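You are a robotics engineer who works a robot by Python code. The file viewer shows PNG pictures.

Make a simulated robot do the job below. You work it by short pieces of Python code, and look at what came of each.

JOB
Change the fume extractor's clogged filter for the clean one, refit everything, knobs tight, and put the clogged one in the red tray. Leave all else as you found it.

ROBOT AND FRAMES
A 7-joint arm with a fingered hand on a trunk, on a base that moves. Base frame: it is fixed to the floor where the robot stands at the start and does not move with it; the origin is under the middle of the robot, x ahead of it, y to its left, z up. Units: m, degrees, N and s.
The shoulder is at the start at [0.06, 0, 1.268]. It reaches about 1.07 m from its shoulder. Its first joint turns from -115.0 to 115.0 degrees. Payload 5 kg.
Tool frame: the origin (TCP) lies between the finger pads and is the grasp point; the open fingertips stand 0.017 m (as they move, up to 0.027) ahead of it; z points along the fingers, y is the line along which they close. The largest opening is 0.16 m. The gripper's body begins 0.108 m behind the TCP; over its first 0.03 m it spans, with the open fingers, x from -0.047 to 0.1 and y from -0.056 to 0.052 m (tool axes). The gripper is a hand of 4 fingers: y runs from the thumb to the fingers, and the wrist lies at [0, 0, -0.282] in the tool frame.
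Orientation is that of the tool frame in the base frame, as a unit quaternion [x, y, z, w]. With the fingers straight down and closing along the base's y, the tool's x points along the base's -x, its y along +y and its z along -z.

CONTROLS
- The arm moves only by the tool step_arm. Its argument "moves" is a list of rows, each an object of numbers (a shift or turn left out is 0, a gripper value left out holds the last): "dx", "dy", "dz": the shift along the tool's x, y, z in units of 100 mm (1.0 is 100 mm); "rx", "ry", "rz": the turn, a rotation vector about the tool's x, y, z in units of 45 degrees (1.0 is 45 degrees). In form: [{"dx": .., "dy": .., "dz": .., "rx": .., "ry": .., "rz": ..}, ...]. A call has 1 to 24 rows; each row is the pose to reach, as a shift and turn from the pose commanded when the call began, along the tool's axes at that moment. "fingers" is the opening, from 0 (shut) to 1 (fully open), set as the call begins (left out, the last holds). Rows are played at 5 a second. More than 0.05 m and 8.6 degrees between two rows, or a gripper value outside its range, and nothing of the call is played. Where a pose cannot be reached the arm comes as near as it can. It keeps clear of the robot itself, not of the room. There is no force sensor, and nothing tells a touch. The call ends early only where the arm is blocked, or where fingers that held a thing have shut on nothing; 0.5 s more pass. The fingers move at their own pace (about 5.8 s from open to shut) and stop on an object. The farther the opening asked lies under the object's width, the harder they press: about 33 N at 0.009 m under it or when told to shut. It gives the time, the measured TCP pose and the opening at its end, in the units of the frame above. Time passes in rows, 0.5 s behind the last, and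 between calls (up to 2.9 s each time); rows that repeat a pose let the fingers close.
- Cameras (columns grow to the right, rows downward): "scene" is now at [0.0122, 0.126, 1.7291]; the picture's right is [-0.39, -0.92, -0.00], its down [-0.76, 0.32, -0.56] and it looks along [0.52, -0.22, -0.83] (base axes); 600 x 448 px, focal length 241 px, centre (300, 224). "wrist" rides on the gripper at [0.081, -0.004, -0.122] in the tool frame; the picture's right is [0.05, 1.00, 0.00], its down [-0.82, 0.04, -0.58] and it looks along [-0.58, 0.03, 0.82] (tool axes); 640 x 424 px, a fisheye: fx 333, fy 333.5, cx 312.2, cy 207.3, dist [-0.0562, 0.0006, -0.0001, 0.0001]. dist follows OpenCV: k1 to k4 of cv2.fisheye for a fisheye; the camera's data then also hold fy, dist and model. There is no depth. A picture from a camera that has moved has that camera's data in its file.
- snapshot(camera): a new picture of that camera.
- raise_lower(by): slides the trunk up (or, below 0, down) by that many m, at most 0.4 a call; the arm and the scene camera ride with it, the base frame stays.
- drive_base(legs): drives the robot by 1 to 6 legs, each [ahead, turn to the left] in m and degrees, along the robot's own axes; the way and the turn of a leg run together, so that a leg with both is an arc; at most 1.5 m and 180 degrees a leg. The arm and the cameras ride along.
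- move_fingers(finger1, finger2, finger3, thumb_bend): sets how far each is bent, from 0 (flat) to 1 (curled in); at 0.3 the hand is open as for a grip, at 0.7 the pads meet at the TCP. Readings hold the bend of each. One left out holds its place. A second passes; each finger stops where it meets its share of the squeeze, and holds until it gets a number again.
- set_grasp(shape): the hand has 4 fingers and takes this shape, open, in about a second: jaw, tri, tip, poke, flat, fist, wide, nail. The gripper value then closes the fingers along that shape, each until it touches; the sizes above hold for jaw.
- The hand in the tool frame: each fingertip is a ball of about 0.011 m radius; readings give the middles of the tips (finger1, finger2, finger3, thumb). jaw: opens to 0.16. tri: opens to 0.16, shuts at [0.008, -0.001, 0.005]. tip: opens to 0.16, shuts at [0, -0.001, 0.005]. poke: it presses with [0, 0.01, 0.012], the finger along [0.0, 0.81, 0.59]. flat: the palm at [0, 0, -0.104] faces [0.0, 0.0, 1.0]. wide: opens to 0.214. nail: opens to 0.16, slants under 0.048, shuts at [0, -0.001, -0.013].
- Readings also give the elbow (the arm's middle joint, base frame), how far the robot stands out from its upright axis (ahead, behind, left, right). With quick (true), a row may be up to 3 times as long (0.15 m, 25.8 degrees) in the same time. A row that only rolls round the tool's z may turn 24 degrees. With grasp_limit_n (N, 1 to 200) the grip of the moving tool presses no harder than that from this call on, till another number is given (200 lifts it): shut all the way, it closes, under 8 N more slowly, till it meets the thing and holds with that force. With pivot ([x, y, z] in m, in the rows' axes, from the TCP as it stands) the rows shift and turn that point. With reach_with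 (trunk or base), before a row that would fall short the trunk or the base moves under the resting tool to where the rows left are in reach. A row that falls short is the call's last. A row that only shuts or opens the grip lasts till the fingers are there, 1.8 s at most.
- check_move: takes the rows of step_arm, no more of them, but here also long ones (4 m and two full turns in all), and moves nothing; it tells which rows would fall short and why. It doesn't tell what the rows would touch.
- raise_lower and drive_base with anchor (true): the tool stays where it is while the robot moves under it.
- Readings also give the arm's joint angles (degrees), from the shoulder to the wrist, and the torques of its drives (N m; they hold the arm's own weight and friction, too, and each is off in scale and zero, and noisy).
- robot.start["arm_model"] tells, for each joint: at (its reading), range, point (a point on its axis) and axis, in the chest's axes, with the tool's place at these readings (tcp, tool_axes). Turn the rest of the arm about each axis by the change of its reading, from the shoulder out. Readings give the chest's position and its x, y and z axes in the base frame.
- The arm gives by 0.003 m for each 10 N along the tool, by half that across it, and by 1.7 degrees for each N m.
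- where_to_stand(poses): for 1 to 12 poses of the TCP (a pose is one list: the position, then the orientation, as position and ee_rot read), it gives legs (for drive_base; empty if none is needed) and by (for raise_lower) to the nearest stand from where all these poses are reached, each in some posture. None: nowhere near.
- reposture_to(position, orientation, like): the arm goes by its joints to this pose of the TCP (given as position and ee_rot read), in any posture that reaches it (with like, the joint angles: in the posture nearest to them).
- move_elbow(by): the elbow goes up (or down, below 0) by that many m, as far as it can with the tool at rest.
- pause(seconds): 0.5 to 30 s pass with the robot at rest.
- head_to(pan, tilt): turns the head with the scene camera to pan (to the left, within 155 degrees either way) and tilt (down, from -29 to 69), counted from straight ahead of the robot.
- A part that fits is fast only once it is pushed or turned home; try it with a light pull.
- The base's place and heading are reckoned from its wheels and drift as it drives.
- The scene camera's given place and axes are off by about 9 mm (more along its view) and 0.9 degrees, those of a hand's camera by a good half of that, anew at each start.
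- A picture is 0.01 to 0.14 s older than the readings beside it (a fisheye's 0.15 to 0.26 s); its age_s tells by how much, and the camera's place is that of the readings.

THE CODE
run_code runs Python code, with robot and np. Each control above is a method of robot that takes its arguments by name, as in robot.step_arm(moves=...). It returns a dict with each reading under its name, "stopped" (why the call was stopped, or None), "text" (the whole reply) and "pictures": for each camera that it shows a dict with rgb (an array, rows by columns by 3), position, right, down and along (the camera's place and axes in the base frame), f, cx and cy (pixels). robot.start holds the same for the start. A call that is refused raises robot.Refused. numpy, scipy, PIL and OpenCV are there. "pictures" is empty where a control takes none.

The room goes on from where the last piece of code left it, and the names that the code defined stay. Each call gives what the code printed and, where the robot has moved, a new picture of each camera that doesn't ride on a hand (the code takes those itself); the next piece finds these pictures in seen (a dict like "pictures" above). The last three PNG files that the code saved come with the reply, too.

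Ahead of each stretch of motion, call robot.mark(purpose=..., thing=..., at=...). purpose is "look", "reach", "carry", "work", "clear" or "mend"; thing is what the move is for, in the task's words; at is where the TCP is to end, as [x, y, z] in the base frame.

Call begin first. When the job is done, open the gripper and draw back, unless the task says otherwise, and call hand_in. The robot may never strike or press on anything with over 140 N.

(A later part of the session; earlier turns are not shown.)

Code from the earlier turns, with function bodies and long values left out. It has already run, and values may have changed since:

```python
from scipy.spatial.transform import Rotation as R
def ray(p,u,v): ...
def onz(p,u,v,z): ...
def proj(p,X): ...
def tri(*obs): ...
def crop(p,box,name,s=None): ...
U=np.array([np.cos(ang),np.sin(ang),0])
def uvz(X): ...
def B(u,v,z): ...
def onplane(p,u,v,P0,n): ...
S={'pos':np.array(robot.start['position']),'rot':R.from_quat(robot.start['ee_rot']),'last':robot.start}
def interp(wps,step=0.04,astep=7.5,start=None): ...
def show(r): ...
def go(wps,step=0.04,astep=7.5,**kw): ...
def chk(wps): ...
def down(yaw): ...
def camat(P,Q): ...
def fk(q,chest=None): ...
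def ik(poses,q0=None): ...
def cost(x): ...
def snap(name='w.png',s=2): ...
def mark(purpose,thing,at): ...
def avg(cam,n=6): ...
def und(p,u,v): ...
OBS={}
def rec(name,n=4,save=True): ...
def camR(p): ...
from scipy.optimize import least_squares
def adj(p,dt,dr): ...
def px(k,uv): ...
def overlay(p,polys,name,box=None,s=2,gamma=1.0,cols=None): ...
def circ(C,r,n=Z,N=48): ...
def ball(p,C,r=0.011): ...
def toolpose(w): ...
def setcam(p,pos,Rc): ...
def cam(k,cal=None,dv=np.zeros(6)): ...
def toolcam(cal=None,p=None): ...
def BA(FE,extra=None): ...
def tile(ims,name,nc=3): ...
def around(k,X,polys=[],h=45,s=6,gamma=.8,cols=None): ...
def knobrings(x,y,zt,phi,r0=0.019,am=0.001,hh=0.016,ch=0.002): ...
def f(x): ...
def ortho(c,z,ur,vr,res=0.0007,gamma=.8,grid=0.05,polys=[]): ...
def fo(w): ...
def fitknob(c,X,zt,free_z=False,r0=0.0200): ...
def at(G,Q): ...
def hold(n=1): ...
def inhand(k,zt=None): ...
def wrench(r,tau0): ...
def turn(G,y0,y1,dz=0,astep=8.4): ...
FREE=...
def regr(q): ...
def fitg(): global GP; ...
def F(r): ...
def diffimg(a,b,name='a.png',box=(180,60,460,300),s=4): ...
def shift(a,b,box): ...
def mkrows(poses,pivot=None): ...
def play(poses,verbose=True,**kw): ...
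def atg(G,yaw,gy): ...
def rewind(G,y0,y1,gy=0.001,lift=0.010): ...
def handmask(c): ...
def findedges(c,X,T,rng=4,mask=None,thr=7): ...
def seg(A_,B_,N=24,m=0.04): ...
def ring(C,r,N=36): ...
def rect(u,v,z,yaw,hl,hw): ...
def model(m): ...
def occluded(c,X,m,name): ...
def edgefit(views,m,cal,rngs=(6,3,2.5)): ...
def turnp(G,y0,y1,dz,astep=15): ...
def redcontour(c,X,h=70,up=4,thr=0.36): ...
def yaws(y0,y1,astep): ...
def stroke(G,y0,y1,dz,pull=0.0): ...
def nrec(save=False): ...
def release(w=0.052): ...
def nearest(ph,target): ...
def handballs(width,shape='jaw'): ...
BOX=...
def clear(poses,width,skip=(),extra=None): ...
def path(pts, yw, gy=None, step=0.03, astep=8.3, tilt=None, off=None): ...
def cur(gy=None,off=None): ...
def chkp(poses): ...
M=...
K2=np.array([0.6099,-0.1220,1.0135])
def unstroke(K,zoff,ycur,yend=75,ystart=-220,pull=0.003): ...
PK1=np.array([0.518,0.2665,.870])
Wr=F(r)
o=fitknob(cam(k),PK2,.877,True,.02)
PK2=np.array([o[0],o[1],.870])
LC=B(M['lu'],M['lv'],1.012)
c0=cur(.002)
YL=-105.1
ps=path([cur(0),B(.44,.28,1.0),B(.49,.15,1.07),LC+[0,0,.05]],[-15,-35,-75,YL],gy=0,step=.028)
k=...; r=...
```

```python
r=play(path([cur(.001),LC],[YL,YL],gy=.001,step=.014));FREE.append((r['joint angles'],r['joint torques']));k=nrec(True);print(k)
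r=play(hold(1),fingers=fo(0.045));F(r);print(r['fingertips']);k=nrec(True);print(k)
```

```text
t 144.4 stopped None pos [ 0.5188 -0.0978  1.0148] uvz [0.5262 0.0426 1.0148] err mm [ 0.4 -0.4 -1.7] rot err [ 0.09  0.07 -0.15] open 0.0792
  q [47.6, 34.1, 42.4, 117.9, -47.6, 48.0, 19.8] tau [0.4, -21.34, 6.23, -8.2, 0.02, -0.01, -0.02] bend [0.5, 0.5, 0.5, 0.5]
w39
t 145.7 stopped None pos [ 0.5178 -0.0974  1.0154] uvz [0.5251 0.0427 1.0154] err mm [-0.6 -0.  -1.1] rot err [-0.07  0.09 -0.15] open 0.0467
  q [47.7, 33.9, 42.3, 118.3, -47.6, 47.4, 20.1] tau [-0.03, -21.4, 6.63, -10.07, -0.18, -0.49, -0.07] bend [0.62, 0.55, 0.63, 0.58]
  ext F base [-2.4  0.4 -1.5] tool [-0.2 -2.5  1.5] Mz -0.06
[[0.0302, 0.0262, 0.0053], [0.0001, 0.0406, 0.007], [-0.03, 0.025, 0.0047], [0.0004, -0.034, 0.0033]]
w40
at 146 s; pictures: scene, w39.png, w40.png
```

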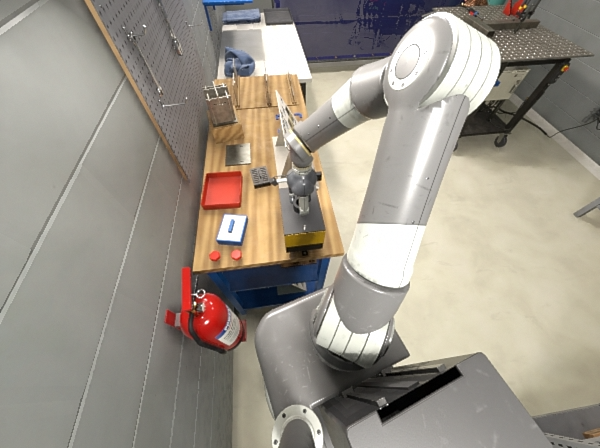

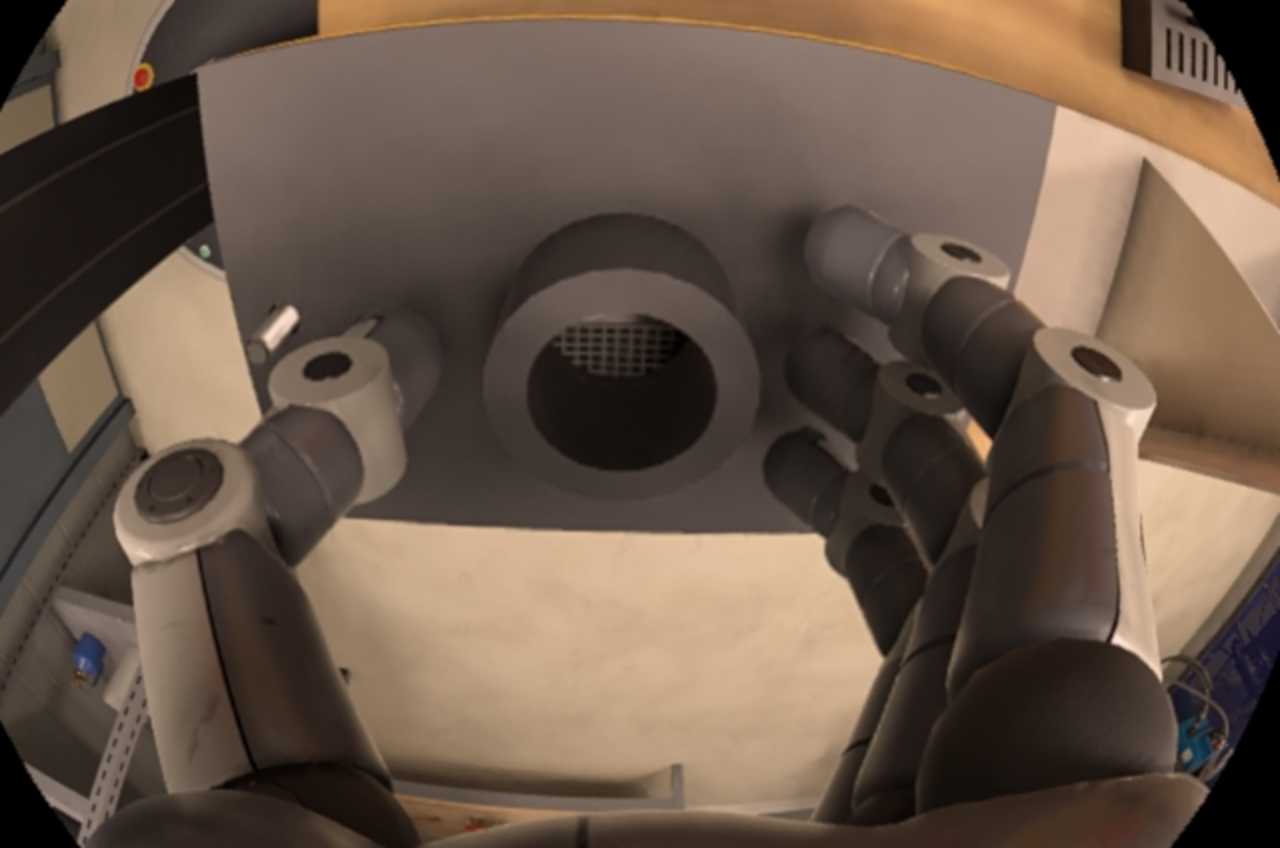

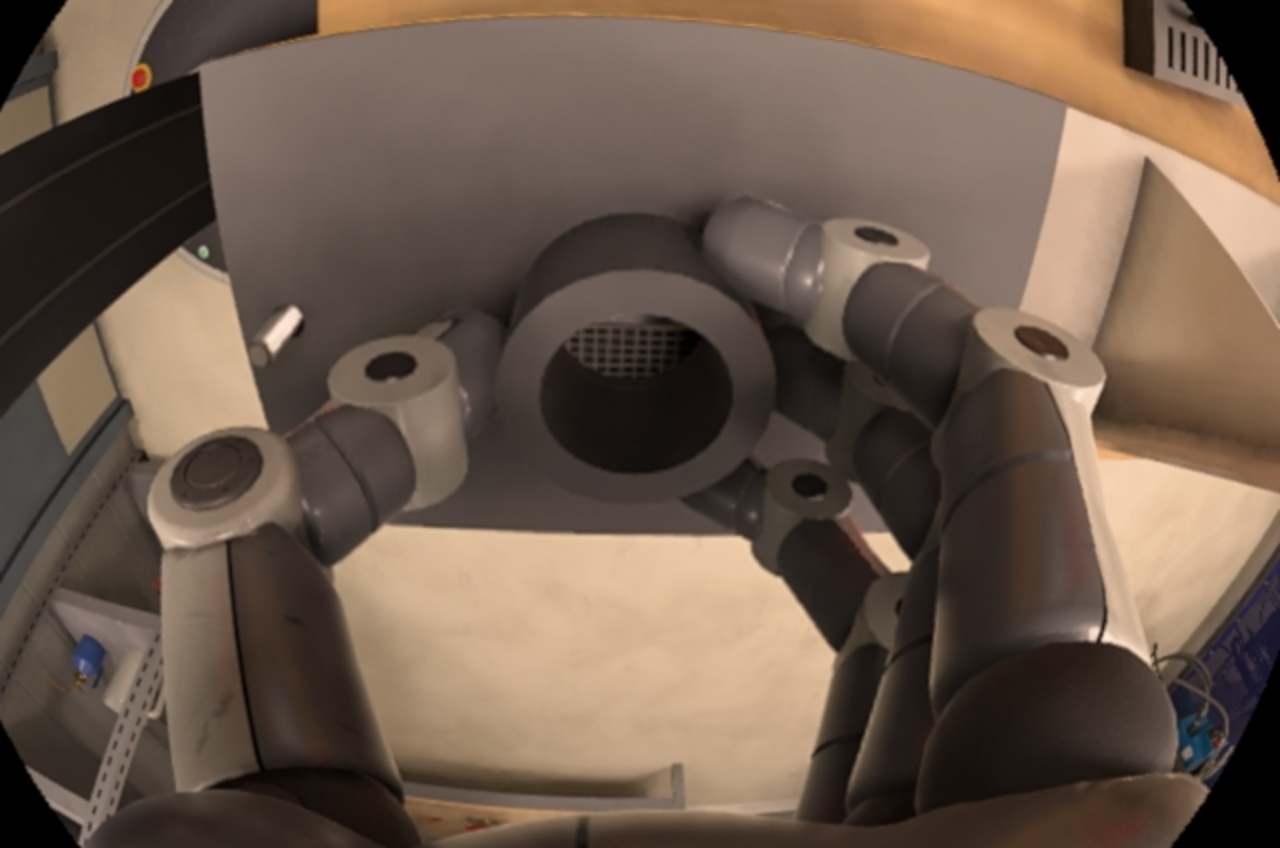

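```python
LP=B(.452,.1985,.872);mark('carry',"extractor's lid",LP+[0,0,.0045])
r=play([atg(LC+[0,0,dz],YL,.004) for dz in (.001,.004,.008,.013,.018,.024,.031,.039,.045,.047)]);F(r);print(r['fingertips']);k=nrec(True);print(k)
around(cam('s'+k[1:]),LC,h=50,s=10).save('a.png')
```

```text
t 148.0 stopped None pos [ 0.5157 -0.0982  1.0644] uvz [0.5233 0.0414 1.0644] err mm [ 0.2 -1.6  0.9] rot err [ 0.    0.   -0.24] open 0.0471
  q [52.1, 29.0, 47.5, 117.5, -44.1, 53.7, 14.0] tau [0.41, -19.4, 6.0, -10.17, 0.1, 0.14, -0.02] bend [0.61, 0.55, 0.61, 0.58]
  ext F base [ 0.1  0.3 -2.5] tool [ 0.3 -0.   2.5] Mz 0.0
[[0.0307, 0.0305, 0.0047], [-0.001, 0.0396, 0.0067], [-0.0306, 0.03, 0.0048], [-0.0004, -0.037, 0.0042]]
w41
at 148 s; pictures: scene, w41.png, a.png
```

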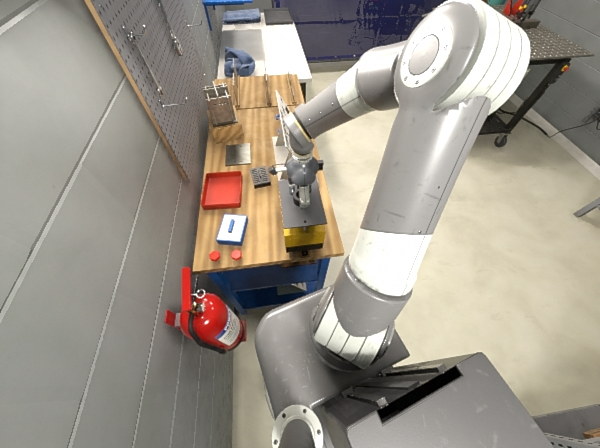

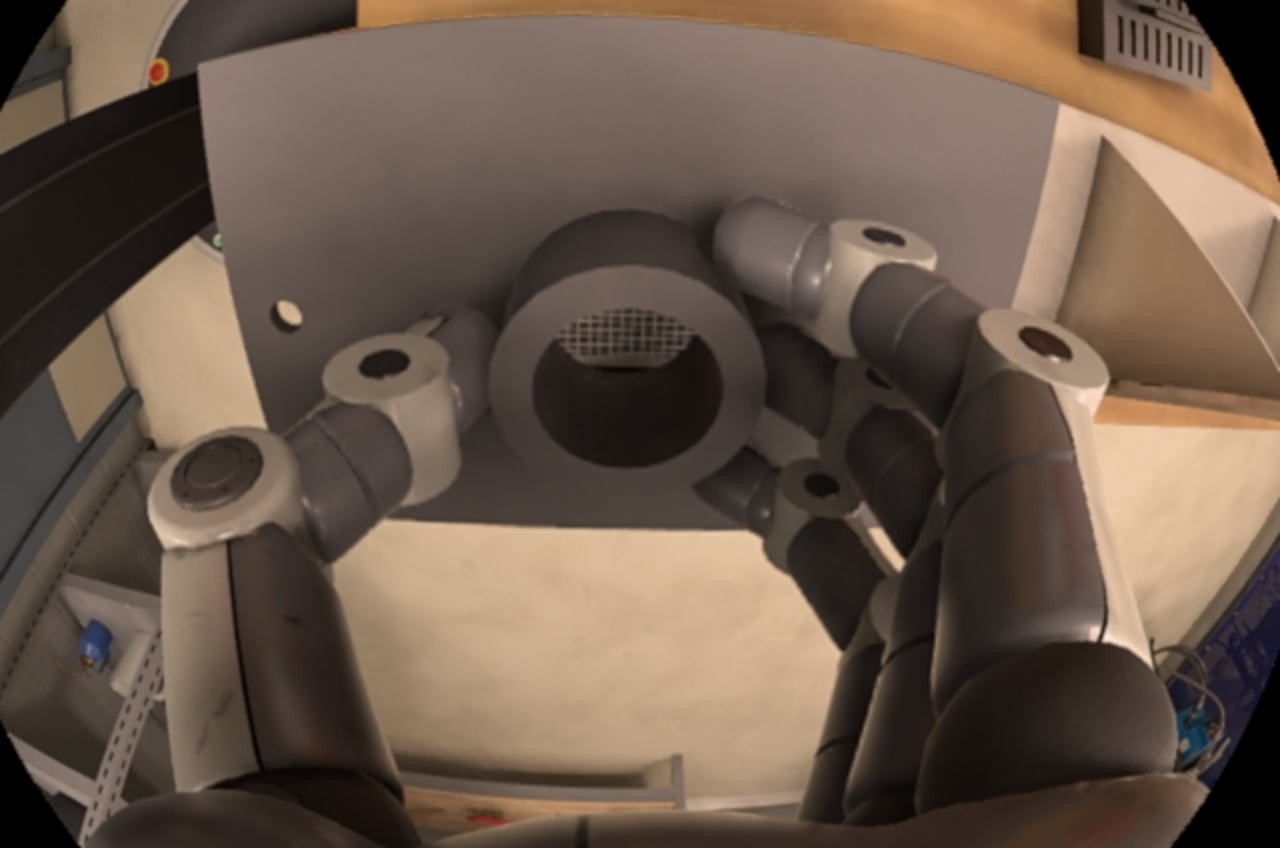

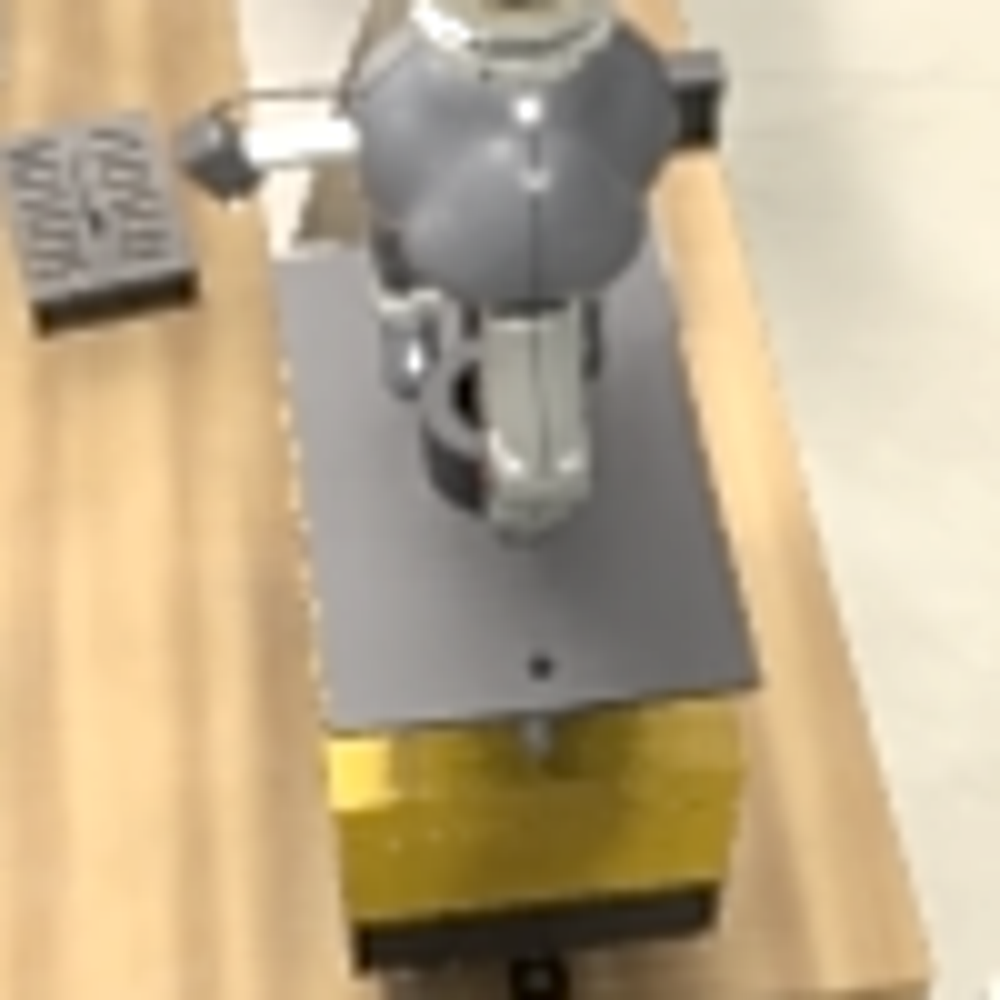

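```python
ZB=.8495
for n,k,uv,z in [('f nb','w36',(556,473),ZB),('f nt','w36',(548,560),.885),('f ft','w36',(494,753),.885),('f ft','w35',(502,681),.885),('f nt','w24',(1087,340),.885),('f nt','w22',(987,255),.885),('f fb','w2',(655,434),ZB),('f fb','w3',(988,129),ZB),('h','w35',(116,275),ZB),('h','w36',(60,322),ZB),('h','w23',(1198,494),ZB)]:
    print(n,k,uvz(onz(cam(k),uv[0]/2,uv[1]/2,z)))
print(uvz(tri((cam('w36'),274,280),(cam('w24'),543.5,170),(cam('w22'),493.5,127.5))[0]))
def posefit(c,edges,P0,Q0,sig=(.005,.005,.003,.02,.02,.05),rngs=(7,4,2.5),mask=None,thr=6,name=None,verbose=True):
    X=np.vstack([e[0] for e in edges]);T=np.vstack([e[1] for e in edges]);x=np.zeros(6)
    tf=lambda x:(P0+x[:3],Q0*R.from_rotvec(x[3:]))
    for rng in rngs:
        P,Q=tf(x);ok,q,nn=findedges(c,P+Q.apply(X),Q.apply(T),rng,mask,thr)
        def f(x):
            P,Q=tf(x);e=((proj(c,P+Q.apply(X[ok]))-q[ok])*nn[ok]).sum(1)/.6
            return np.r_[np.sign(e)*np.sqrt(np.log1p(e**2)),x/np.array(sig)]
        x=least_squares(f,x,x_scale=np.array(sig)/10).x
    P,Q=tf(x);e=((proj(c,P+Q.apply(X[ok]))-q[ok])*nn[ok]).sum(1)
    if verbose: print('fit n',ok.sum(),'inl',(abs(e)<1).sum(),'med',np.median(abs(e)).round(2),'P',P,'dRot',np.degrees(x[3:]).round(2))
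    if name: overlay(c,[P+Q.apply(e[0]) for e in edges],name,gamma=.8)
    return P,Q
def rectedges(hl,hw,z=0,N=24,which=(0,1,2,3)):
    C=np.array([[-hl,hw,z],[-hl,-hw,z],[hl,-hw,z],[hl,hw,z],[-hl,hw,z]]);return [seg(C[i],C[i+1],N) for i in which]
LIDE=rectedges(.1097,.0747)+[ring([0,0,.0345],.0195),ring([0,0,.0345],.0287)]
QB=R.from_euler('z',-15.1,degrees=True)
def lidinhand(k,name=None):
    return posefit(toolcam(p=OBS[k]),LIDE,np.array([0,.002,.0225]),down(YL).inv()*QB,mask=handmask(OBS[k]),name=name)
for k in ('w39','w40','w41'): LH=lidinhand(k,'a.png')
```

```text
f nb w36 [0.4732 0.2929 0.8495]
f nt w36 [0.4724 0.2932 0.885 ]
f ft w36 [0.5954 0.2663 0.885 ]
f ft w35 [0.598  0.2652 0.885 ]
f nt w24 [0.4733 0.2916 0.885 ]
f nt w22 [0.4709 0.2935 0.885 ]
f fb w2 [0.5961 0.2683 0.8495]
f fb w3 [0.5981 0.265  0.8495]
h w35 [0.4198 0.1128 0.8495]
h w36 [0.42   0.1134 0.8495]
h w23 [0.4168 0.1115 0.8495]
[0.4722 0.2931 0.8855]
fit n 118 inl 111 med 0.25 P [0.0008 0.0016 0.0242] dRot [0.15 0.02 0.11]
fit n 92 inl 81 med 0.23 P [0.0016 0.0043 0.0224] dRot [0.17 0.23 0.29]
fit n 91 inl 81 med 0.31 P [0.0014 0.0025 0.0245] dRot [ 0.36  0.29 -0.03]
at 148 s; pictures: a.png
```

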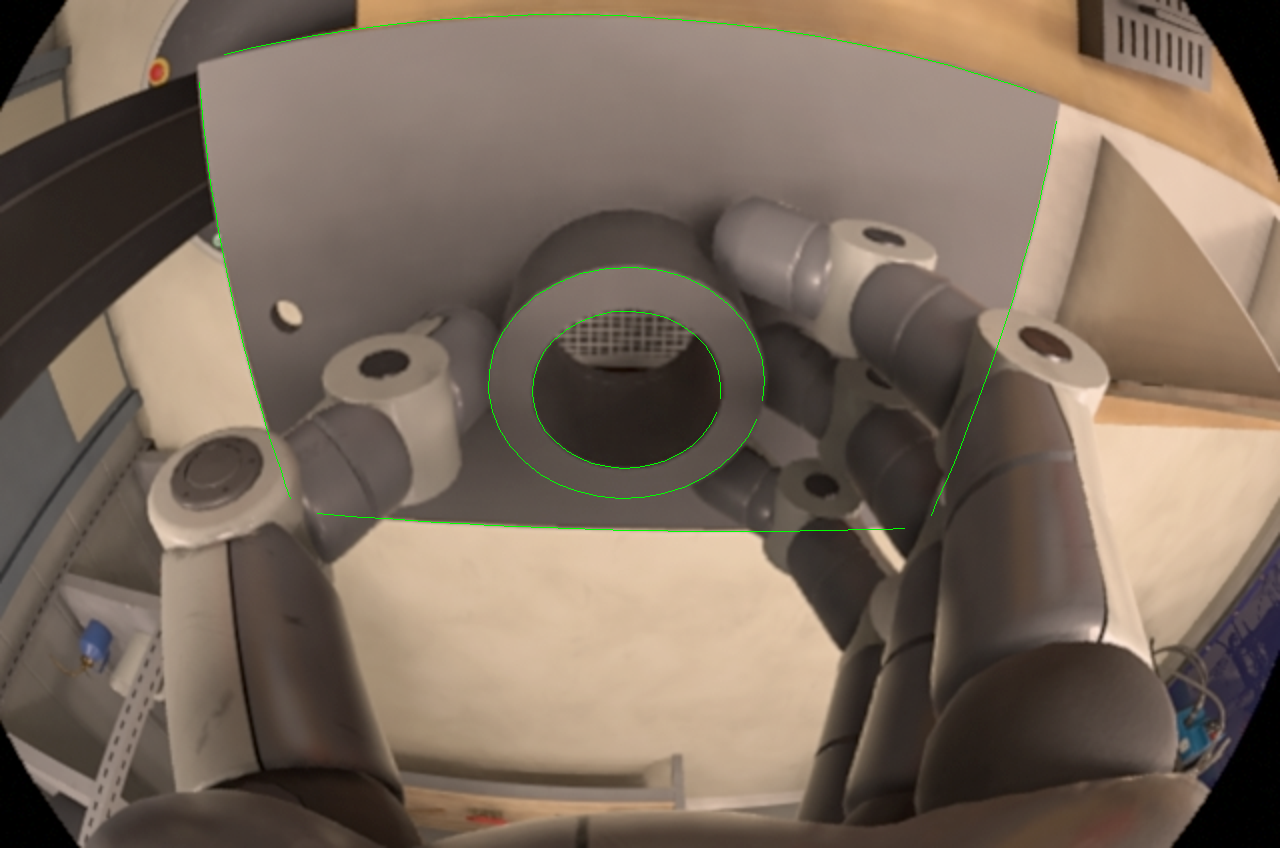

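```python
LO=np.array([0.001,0.0025,0.0245]);LP=B(.437,.1972,.853)
c0=cur(off=LO)
ps=path([c0,B(.49,.13,1.05),B(.445,.205,1.035),B(.437,.211,.98),B(.437,.203,.93),B(.437,.1972,.900)],[YL]*6,off=LO,step=.022)
print(len(ps),clear(ps,.057),clear([(LP-down(YL).apply(LO),down(YL))],.078))
print(np.array([uvz(P+Q.apply(LO)) for P,Q in ps]).round(3).tolist())
if chkp(ps):
    mark('carry',"extractor's lid",LP+[0,0,.0245]);r=play(ps);F(r);k=nrec(True);print(k);LH=lidinhand(k)
    c=cam(k);P,Q=c['tp'];print(uvz(P+Q.apply(LH[0])),(Q*LH[1]).as_euler('zyx',degrees=True))
    around(cam('s'+k[1:]),LP,h=50,s=10).save('a.png')
```

```text
18 {'housing': 0.032, 'port': 0.021, 'clean': 0.057} {'housing': 0.029, 'clean': 0.043, 'knob2': 0.068}
[[0.523, 0.051, 1.041], [0.518, 0.065, 1.044], [0.51, 0.084, 1.047], [0.502, 0.103, 1.049], [0.494, 0.122, 1.05], [0.485, 0.141, 1.05], [0.475, 0.159, 1.048], [0.464, 0.176, 1.046], [0.454, 0.194, 1.042], [0.443, 0.207, 1.031], [0.44, 0.21, 1.011], [0.438, 0.211, 0.99], [0.437, 0.21, 0.969], [0.437, 0.207, 0.949], [0.437, 0.203, 0.929], [0.437, 0.199, 0.911], [0.437, 0.198, 0.902], [0.437, 0.197, 0.9]]
every row is in reach
t 152.0 stopped None pos [0.4726 0.0739 0.9238] uvz [0.4363 0.196  0.9238] err mm [ 1.7 -0.7 -0.7] rot err [ 0.16 -0.02 -0.15] open 0.0471
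  q [19.8, 40.2, 33.4, 126.3, -58.3, 32.0, 60.5] tau [0.38, -22.93, 6.07, -5.7, 0.14, 0.19, -0.06] bend [0.61, 0.55, 0.6, 0.58]
  ext F base [ 0.8  0.2 -5.2] tool [0.4 0.7 5.2] Mz -0.04
w42
fit n 98 inl 88 med 0.22 P [0.0016 0.0023 0.0242] dRot [-0.01  0.23 -0.11]
[0.4381 0.198  0.8996] [-15.0121   0.3012   0.0496]
at 152 s; pictures: scene, w42.png, a.png
```

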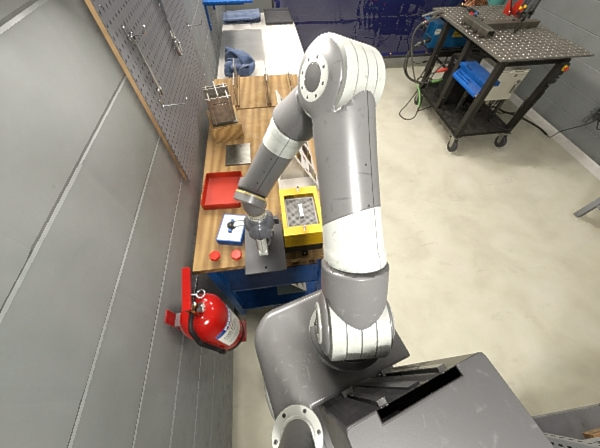

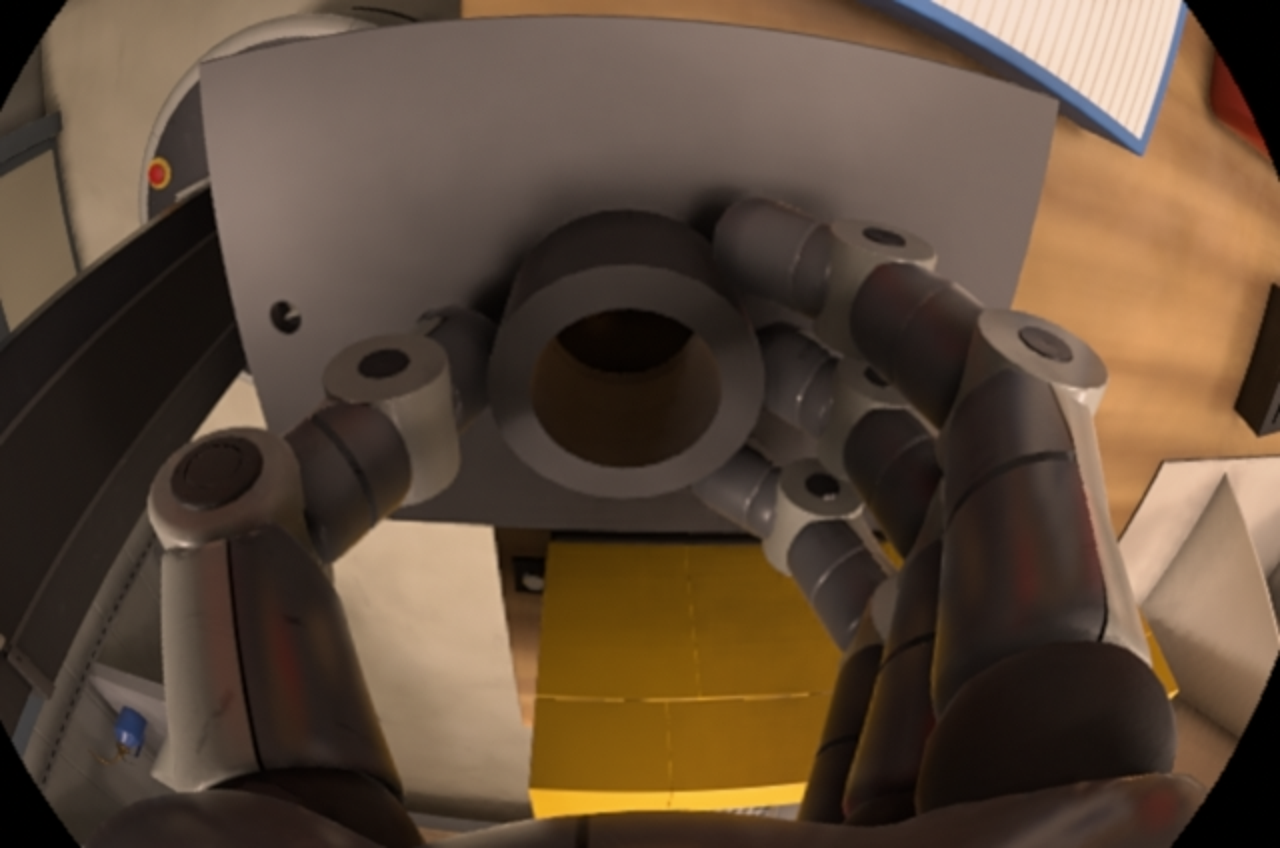

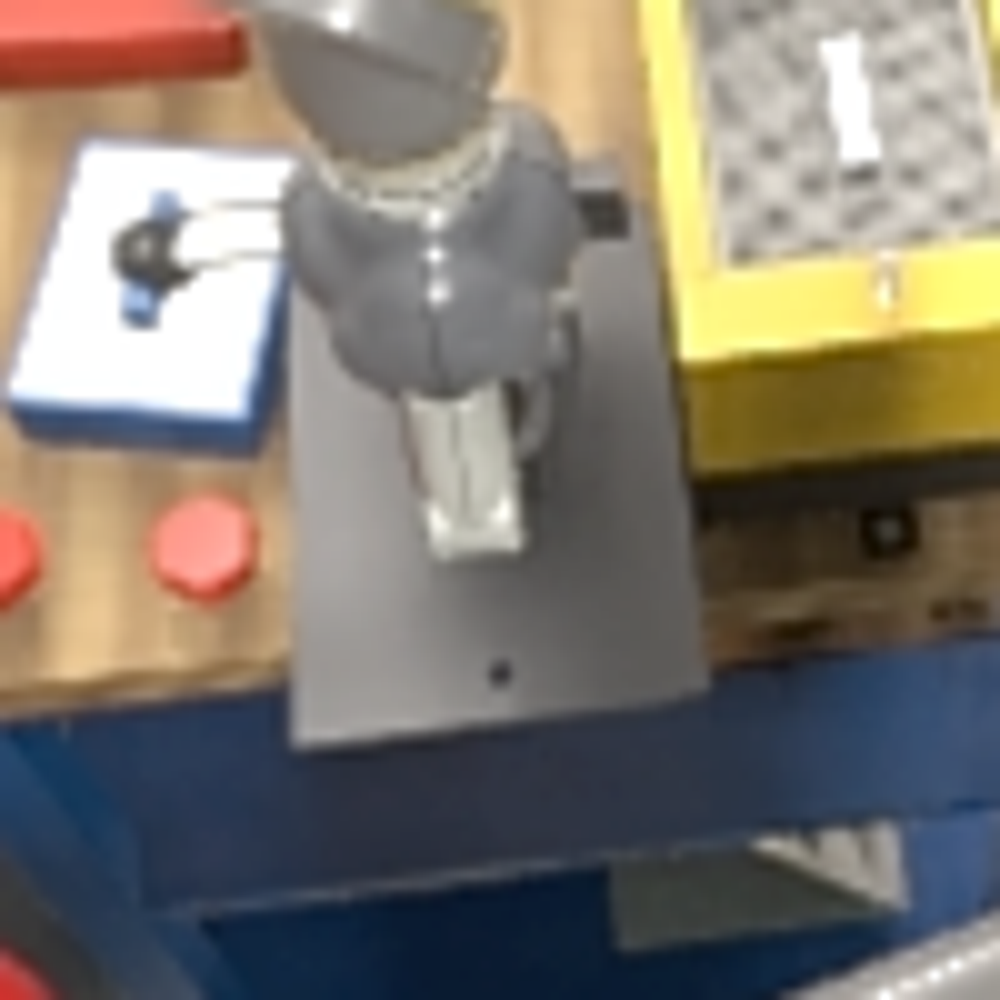

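```python
c=cam('w42');e1=uvz(onz(c,1142/2,156/2,.8855));e2=uvz(onz(c,888/2,0.5,.8855));P,Q=c['tp'];cr=uvz(P+Q.apply(LH[0]+LH[1].apply([.1097,.0747,0])))
gap=np.interp(cr[0],[e2[0],e1[0]],[e2[1],e1[1]])-cr[1];print(e1,e2,cr,gap)
if gap>0.002:
    LP=B(.4365,.1967,.8535)
    r=play(path([cur(off=LO),LP],[YL]*2,off=LO,step=.008));F(r);k=nrec(True);print(k);LH=lidinhand(k)
```

```text
[0.5989 0.2665 0.8855] [0.4988 0.2864 0.8855] [0.5474 0.2732 0.899 ] 0.003488556250958952
t 154.1 stopped None pos [0.4715 0.0732 0.8798] uvz [0.4355 0.195  0.8798] err mm [ 1.2 -1.   1.8] rot err [ 0.07 -0.09 -0.15] open 0.0469
  q [14.2, 45.2, 26.7, 124.9, -62.5, 26.2, 67.3] tau [0.24, -21.5, 5.03, -4.37, 0.05, -0.21, -0.06] bend [0.61, 0.56, 0.6, 0.58]
  ext F base [-0.5 -0.6  3.4] tool [-0.7 -0.4 -3.4] Mz -0.04
w43
fit n 97 inl 91 med 0.24 P [0.0015 0.0022 0.0235] dRot [-0.03  0.22 -0.27]
at 154 s; pictures: scene, w43.png
```

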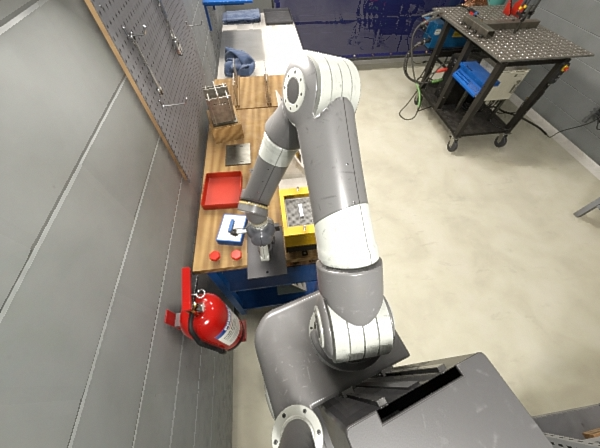

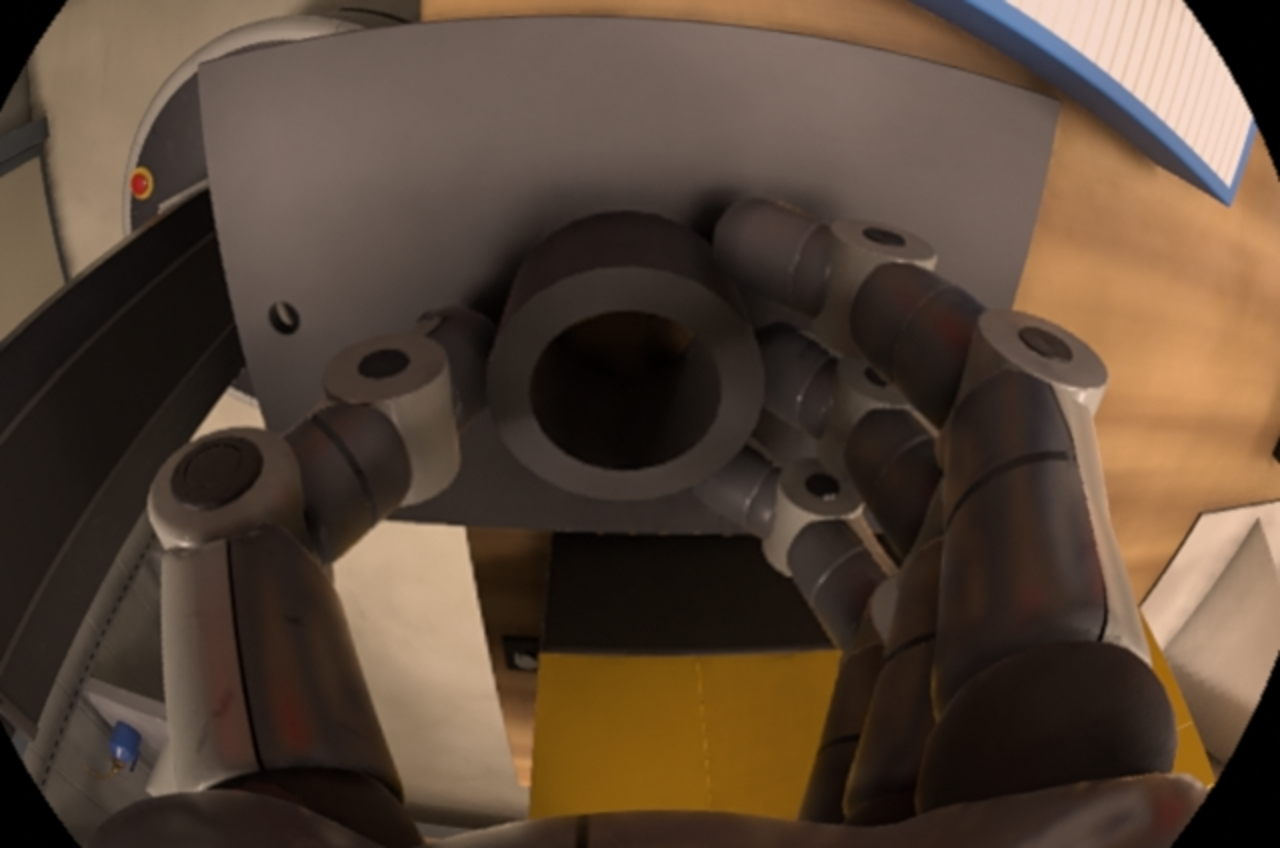

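```python
mark('clear',"extractor's lid",S['pos']+[0,0,.06])
r=release(0.075);k=nrec();print(k);LH=lidinhand(k);P,Q=cam(k)['tp'];LIDP=P+Q.apply(LH[0]);LIDQ=Q*LH[1];print(uvz(LIDP),LIDQ.as_euler('zyx',degrees=True));LIDTCP=S['pos'].copy()
c0=cur(0)
r=play([atg(c0+[0,0,dz]+.001*U,YL,0) for dz in (.005,.017,.035,.052)],verbose=False)
HC=B(M['lu'],M['lv'],0);YH=-15.1
ps=path([cur(0),B(.445,.195,1.0),B(.475,.14,1.06),HC+[0,0,1.055]],[YL,-95,-62,YH],gy=0,step=.028)
BOX['port']=(*uvz(LIDP)[:2],.872,0,.026,.026,.018)
print(len(ps),clear(ps,.075))
if chkp(ps):
    mark('reach',"mesh over the filter",HC+[0,0,.985]);r=play(ps,fingers=fo(.04));FREE.append((r['joint angles'],r['joint torques']));fitg();k=nrec(True);print(k)
```

```text
w44
fit n 116 inl 107 med 0.24 P [0.0016 0.0019 0.0206] dRot [-0.    0.25 -0.31]
[0.4367 0.1977 0.8563] [-15.2488   0.2571  -0.0213]
15 {'housing': 0.033, 'port': 0.037, 'clean': 0.063}
every row is in reach
t 160.0 stopped None pos [ 0.5195 -0.098   1.0597] uvz [0.5269 0.0426 1.0597] err mm [ 0.1 -0.4  0.2] rot err [-0.1   0.13  0.19] open 0.0394
  q [61.7, 38.1, 61.5, 116.8, -59.8, 60.8, -67.1] tau [-0.64, -19.19, 8.4, -7.99, 0.18, 0.08, 0.01] bend [0.6, 0.6, 0.6, 0.6]
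grav res [0.3693 0.4648 0.2386 0.1845 0.0454 0.0561 0.0328]
w45
at 160 s; pictures: scene, w45.png
```

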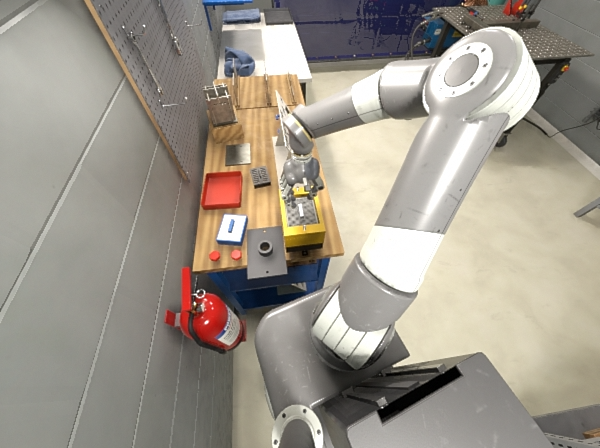

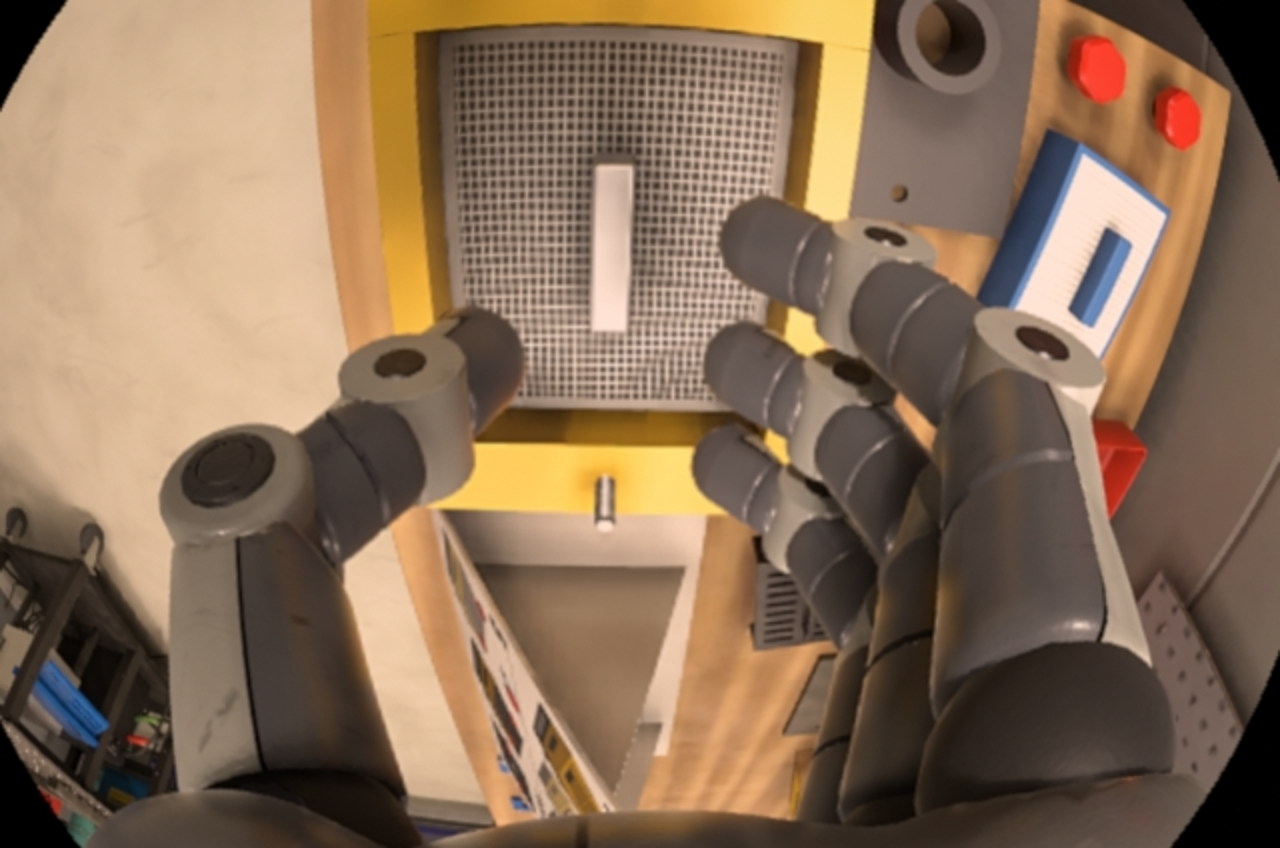

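```python
c=cam('w45')
for n,uvs,zs in [('pocket',[(415,33),(821,43),(605,445),(368,40),(870,50),(605,514)],(.987,)),('stud',[(605,484)],(.987,)),('studtop',[(604,524)],(1.005,1.01,1.015)),('mesh',[(441,33),(798,40),(620,26),(605,409)],(.96,.965,.97)),('handle',[(597,165),(633,165),(627,331),(592,331)],(.975,.98,.985))]:
    for z in zs: print(n,z,[uvz(onz(c,u/2,v/2,z))[:2].round(4).tolist() for u,v in uvs])
for z in (.975,.98,.985): print(z,uvz(onz(cam('w38'),620/2,259/2,z)),uvz(onz(cam('w39'),620/2,321/2,z)),uvz(onz(cam('w6'),450/2,35/2,z)))
ims=[ortho(c,.965,(.43,.62),(-.03,.115),res=.00025,grid=.02),ortho(cam('s45'),.965,(.43,.62),(-.03,.115),res=.00025,grid=.02)];tile(ims,'a.png',2)
for k in ('w35','w36','w23','w24'): pass
print('clean handle',uvz(tri((cam('w36'),669/2,707/2),(cam('w24'),1068/2,103/2))[0]),uvz(tri((cam('w36'),710/2,708/2),(cam('w24'),1110/2,148/2))[0]))
```

```text
pocket 0.987 [[0.4546, -0.0191], [0.4529, 0.1004], [0.6034, 0.0421], [0.4552, -0.0343], [0.4521, 0.1163], [0.6393, 0.0431]]
stud 0.987 [[0.6229, 0.0427]]
studtop 1.005 [[0.6272, 0.0426]]
studtop 1.01 [[0.6223, 0.0426]]
studtop 1.015 [[0.6173, 0.0425]]
mesh 0.96 [[0.4561, -0.018], [0.4536, 0.1005], [0.4548, 0.0413], [0.6058, 0.0419]]
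mesh 0.965 [[0.456, -0.0167], [0.4535, 0.0992], [0.4547, 0.0413], [0.6024, 0.0418]]
mesh 0.97 [[0.4558, -0.0154], [0.4534, 0.0978], [0.4546, 0.0413], [0.5989, 0.0418]]
handle 0.975 [[0.501, 0.036], [0.5006, 0.0475], [0.5614, 0.0485], [0.5618, 0.0361]]
handle 0.98 [[0.4998, 0.0361], [0.4994, 0.0473], [0.5587, 0.0483], [0.5592, 0.0362]]
handle 0.985 [[0.4986, 0.0362], [0.4981, 0.0471], [0.556, 0.0481], [0.5565, 0.0363]]
0.975 [0.5287 0.0338 0.975 ] [0.5279 0.0351 0.975 ] [0.5212 0.052  0.975 ]
0.98 [0.5286 0.0358 0.98  ] [0.5278 0.0376 0.98  ] [0.5208 0.0508 0.98  ]
0.985 [0.5285 0.0378 0.985 ] [0.5277 0.0402 0.985 ] [0.5203 0.0497 0.985 ]
clean handle [0.5213 0.3312 0.8975] [0.513  0.3366 0.9092]
at 160 s; pictures: a.png
```

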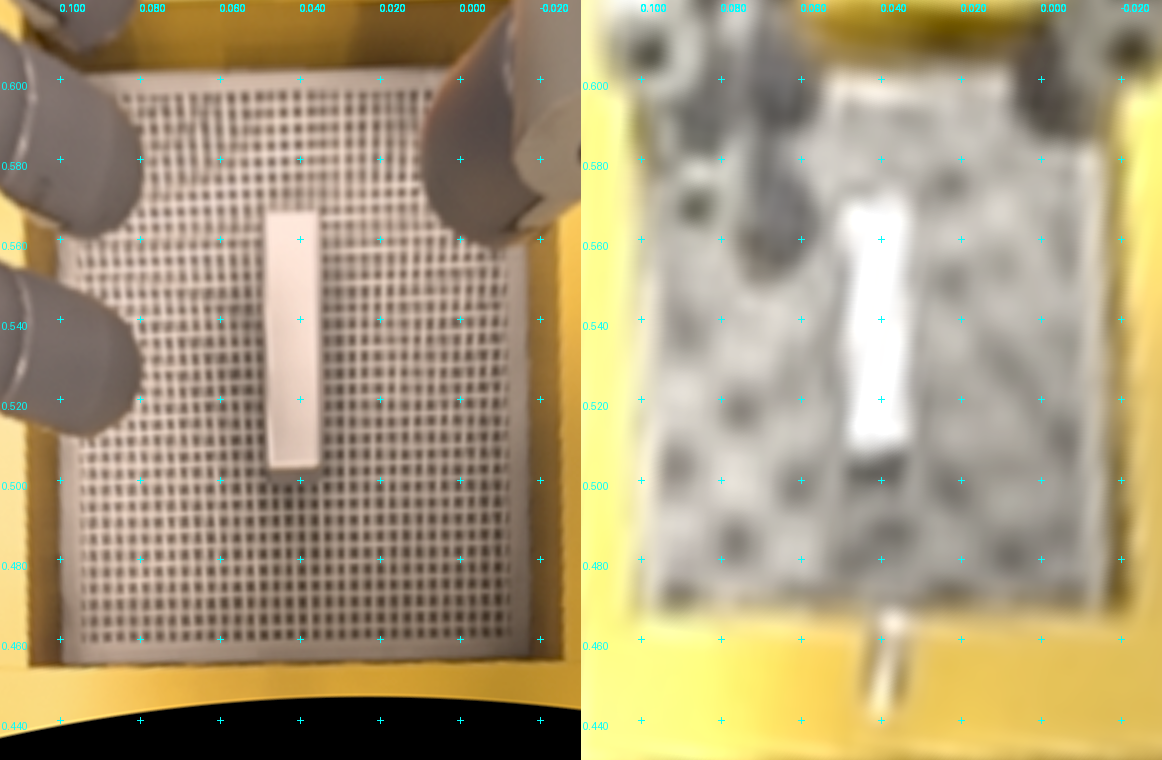

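```python
HC=B(.5272,.0427,0)
r=play(path([cur(0),HC+[0,0,.980]],[YH]*2,gy=0,step=.014));F(r);k=nrec(True);print(k,r['fingertips'])
```

```text
t 161.9 stopped None pos [ 0.52   -0.0986  0.9848] uvz [0.5276 0.0421 0.9848] err mm [ 0.2 -0.7  0.3] rot err [ 0.1  -0.13 -0.17] open 0.0394
  q [55.8, 44.8, 53.4, 117.9, -67.0, 52.8, -58.2] tau [0.06, -21.75, 8.59, -6.51, 0.01, 0.04, 0.0] bend [0.6, 0.6, 0.6, 0.6]
  ext F base [ 0.   0.2 -0. ] tool [0.1 0.2 0. ] Mz -0.0
w46 [[0.0297, 0.0303, 0.0075], [0.0, 0.0302, 0.0073], [-0.0304, 0.0311, 0.0065], [0.0002, -0.033, 0.0037]]
at 162 s; pictures: scene, w46.png
```

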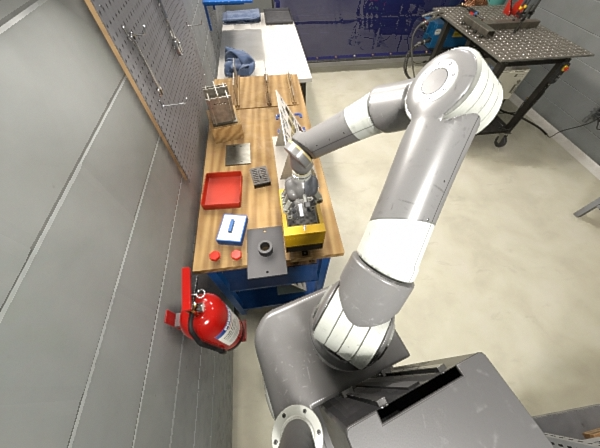

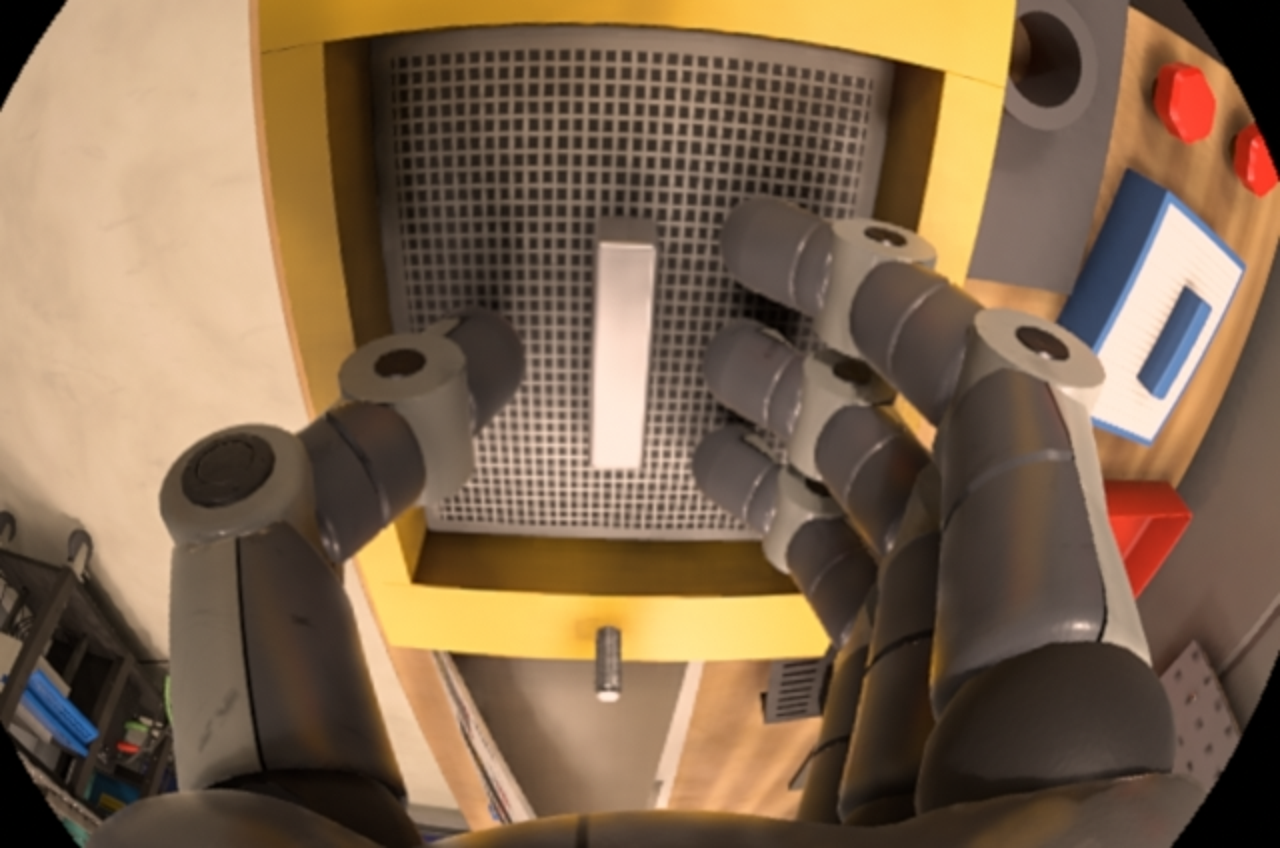

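```python
c=cam('w46')
for n,uvs,zs in [('pocket',[(324,43),(944,72),(412,584),(610,595),(260,53),(1005,88),(610,660)],(.987,)),('stud',[(609,634)],(.987,)),('studtop',[(608,695)],(1.007,1.01)),('mesh',[(382,170),(882,170),(620,27),(610,537)],(.961,.964,.967)),('hbase',[(600,216),(653,218)],(.961,.964,.967)),('handle',[(597,241),(656,243),(641,469),(592,468)],(.977,.98,.983))]:
    for z in zs: print(n,z,[uvz(onz(c,u/2,v/2,z))[:2].round(4).tolist() for u,v in uvs])
for a_,b_ in zip([(597,165),(633,165),(627,331),(592,331),(604,524),(605,409)],[(597,241),(656,243),(641,469),(592,468),(608,695),(610,537)]):
    X,e=tri((cam('w45'),a_[0]/2,a_[1]/2),(c,b_[0]/2,b_[1]/2));print(uvz(X),e)
```

```text
pocket 0.987 [[0.4532, -0.0163], [0.4522, 0.102], [0.6007, -0.015], [0.6, 0.0439], [0.4529, -0.0312], [0.4517, 0.1171], [0.635, 0.0451]]
stud 0.987 [[0.6198, 0.0443]]
studtop 1.007 [[0.6243, 0.0442]]
studtop 1.01 [[0.6191, 0.0441]]
mesh 0.961 [[0.4872, -0.0147], [0.4807, 0.1031], [0.4539, 0.0395], [0.6027, 0.0438]]
mesh 0.964 [[0.4864, -0.0136], [0.4801, 0.1018], [0.4538, 0.0395], [0.5996, 0.0437]]
mesh 0.967 [[0.4856, -0.0125], [0.4794, 0.1005], [0.4537, 0.0395], [0.5964, 0.0436]]
hbase 0.961 [[0.4989, 0.0372], [0.4988, 0.0495]]
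hbase 0.964 [[0.4979, 0.0373], [0.4978, 0.0493]]
hbase 0.967 [[0.4969, 0.0373], [0.4968, 0.049]]
handle 0.977 [[0.4992, 0.037], [0.499, 0.0494], [0.5604, 0.0503], [0.5606, 0.0376]]
handle 0.98 [[0.4981, 0.0371], [0.4979, 0.0491], [0.5578, 0.05], [0.5581, 0.0377]]
handle 0.983 [[0.4969, 0.0371], [0.4968, 0.0489], [0.5553, 0.0498], [0.5556, 0.0377]]
[0.503  0.0364 0.967 ] [0.0005, 0.0005]
[0.5004 0.0485 0.9743] [0.0011, 0.0011]
[0.5595 0.0493 0.9783] [0.0009, 0.0009]
[0.5608 0.0369 0.9768] [0.0008, 0.0008]
[0.6263 0.0435 1.0059] [0.0008, 0.0008]
[0.6096 0.0429 0.9544] [0.001, 0.001]
at 162 s; pictures: none, as the robot has not moved
```

```python
RX=R.from_euler('x',-3.5,degrees=True)
def QH(yaw,tilt=0,rx=-3.5): return down(yaw)*R.from_euler('y',-tilt,degrees=True)*R.from_euler('x',rx,degrees=True)
HO=np.array([0,-0.0005,0.005])
def ath(G,yaw,tilt=0,off=HO,rx=-3.5):
    Q=QH(yaw,tilt,rx);return (np.array(G,float)-Q.apply(off),Q)
MG=B(.5277,.0432,.9762)
r=play([ath(MG+[0,0,.002],YH,rx=-2),ath(MG+[0,0,.0005],YH),ath(MG,YH)]);F(r);k=nrec();print(k)
r=play(hold(1),fingers=fo(0.005));F(r);print(r['fingertips']);k=nrec(True);print(k)
```

```text
t 162.7 stopped None pos [ 0.5207 -0.0975  0.9857] uvz [0.528  0.0434 0.9857] err mm [ 0.3 -0.1  4.5] rot err [ 0.7  -0.2  -0.16] open 0.04
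  q [58.9, 46.5, 55.5, 118.0, -66.4, 51.9, -59.7] tau [-1.25, -18.47, 8.34, -5.55, 0.31, -0.52, -0.12] bend [0.6, 0.6, 0.6, 0.6]
  ext F base [-1.8 -1.9  7.7] tool [ 1.2 -2.  -7.9] Mz -0.1
w47
t 164.1 stopped None pos [ 0.5226 -0.0965  0.983 ] uvz [0.5295 0.0448 0.983 ] err mm [2.2 0.9 1.8] rot err [ 0.36 -0.15 -0.27] open 0.0121
  q [59.1, 46.8, 55.5, 118.0, -66.3, 51.6, -59.9] tau [0.81, -19.22, 8.27, -5.8, 0.27, 0.31, -0.02] bend [0.68, 0.68, 0.68, 0.67]
  ext F base [0.8 0.3 3.1] tool [-0.7  0.7 -3. ] Mz 0.0
[[0.0306, 0.0151, 0.0063], [-0.0005, 0.0158, 0.0053], [-0.03, 0.015, 0.0063], [0.0004, -0.016, 0.003]]
w48
at 164 s; pictures: scene, w48.png
```

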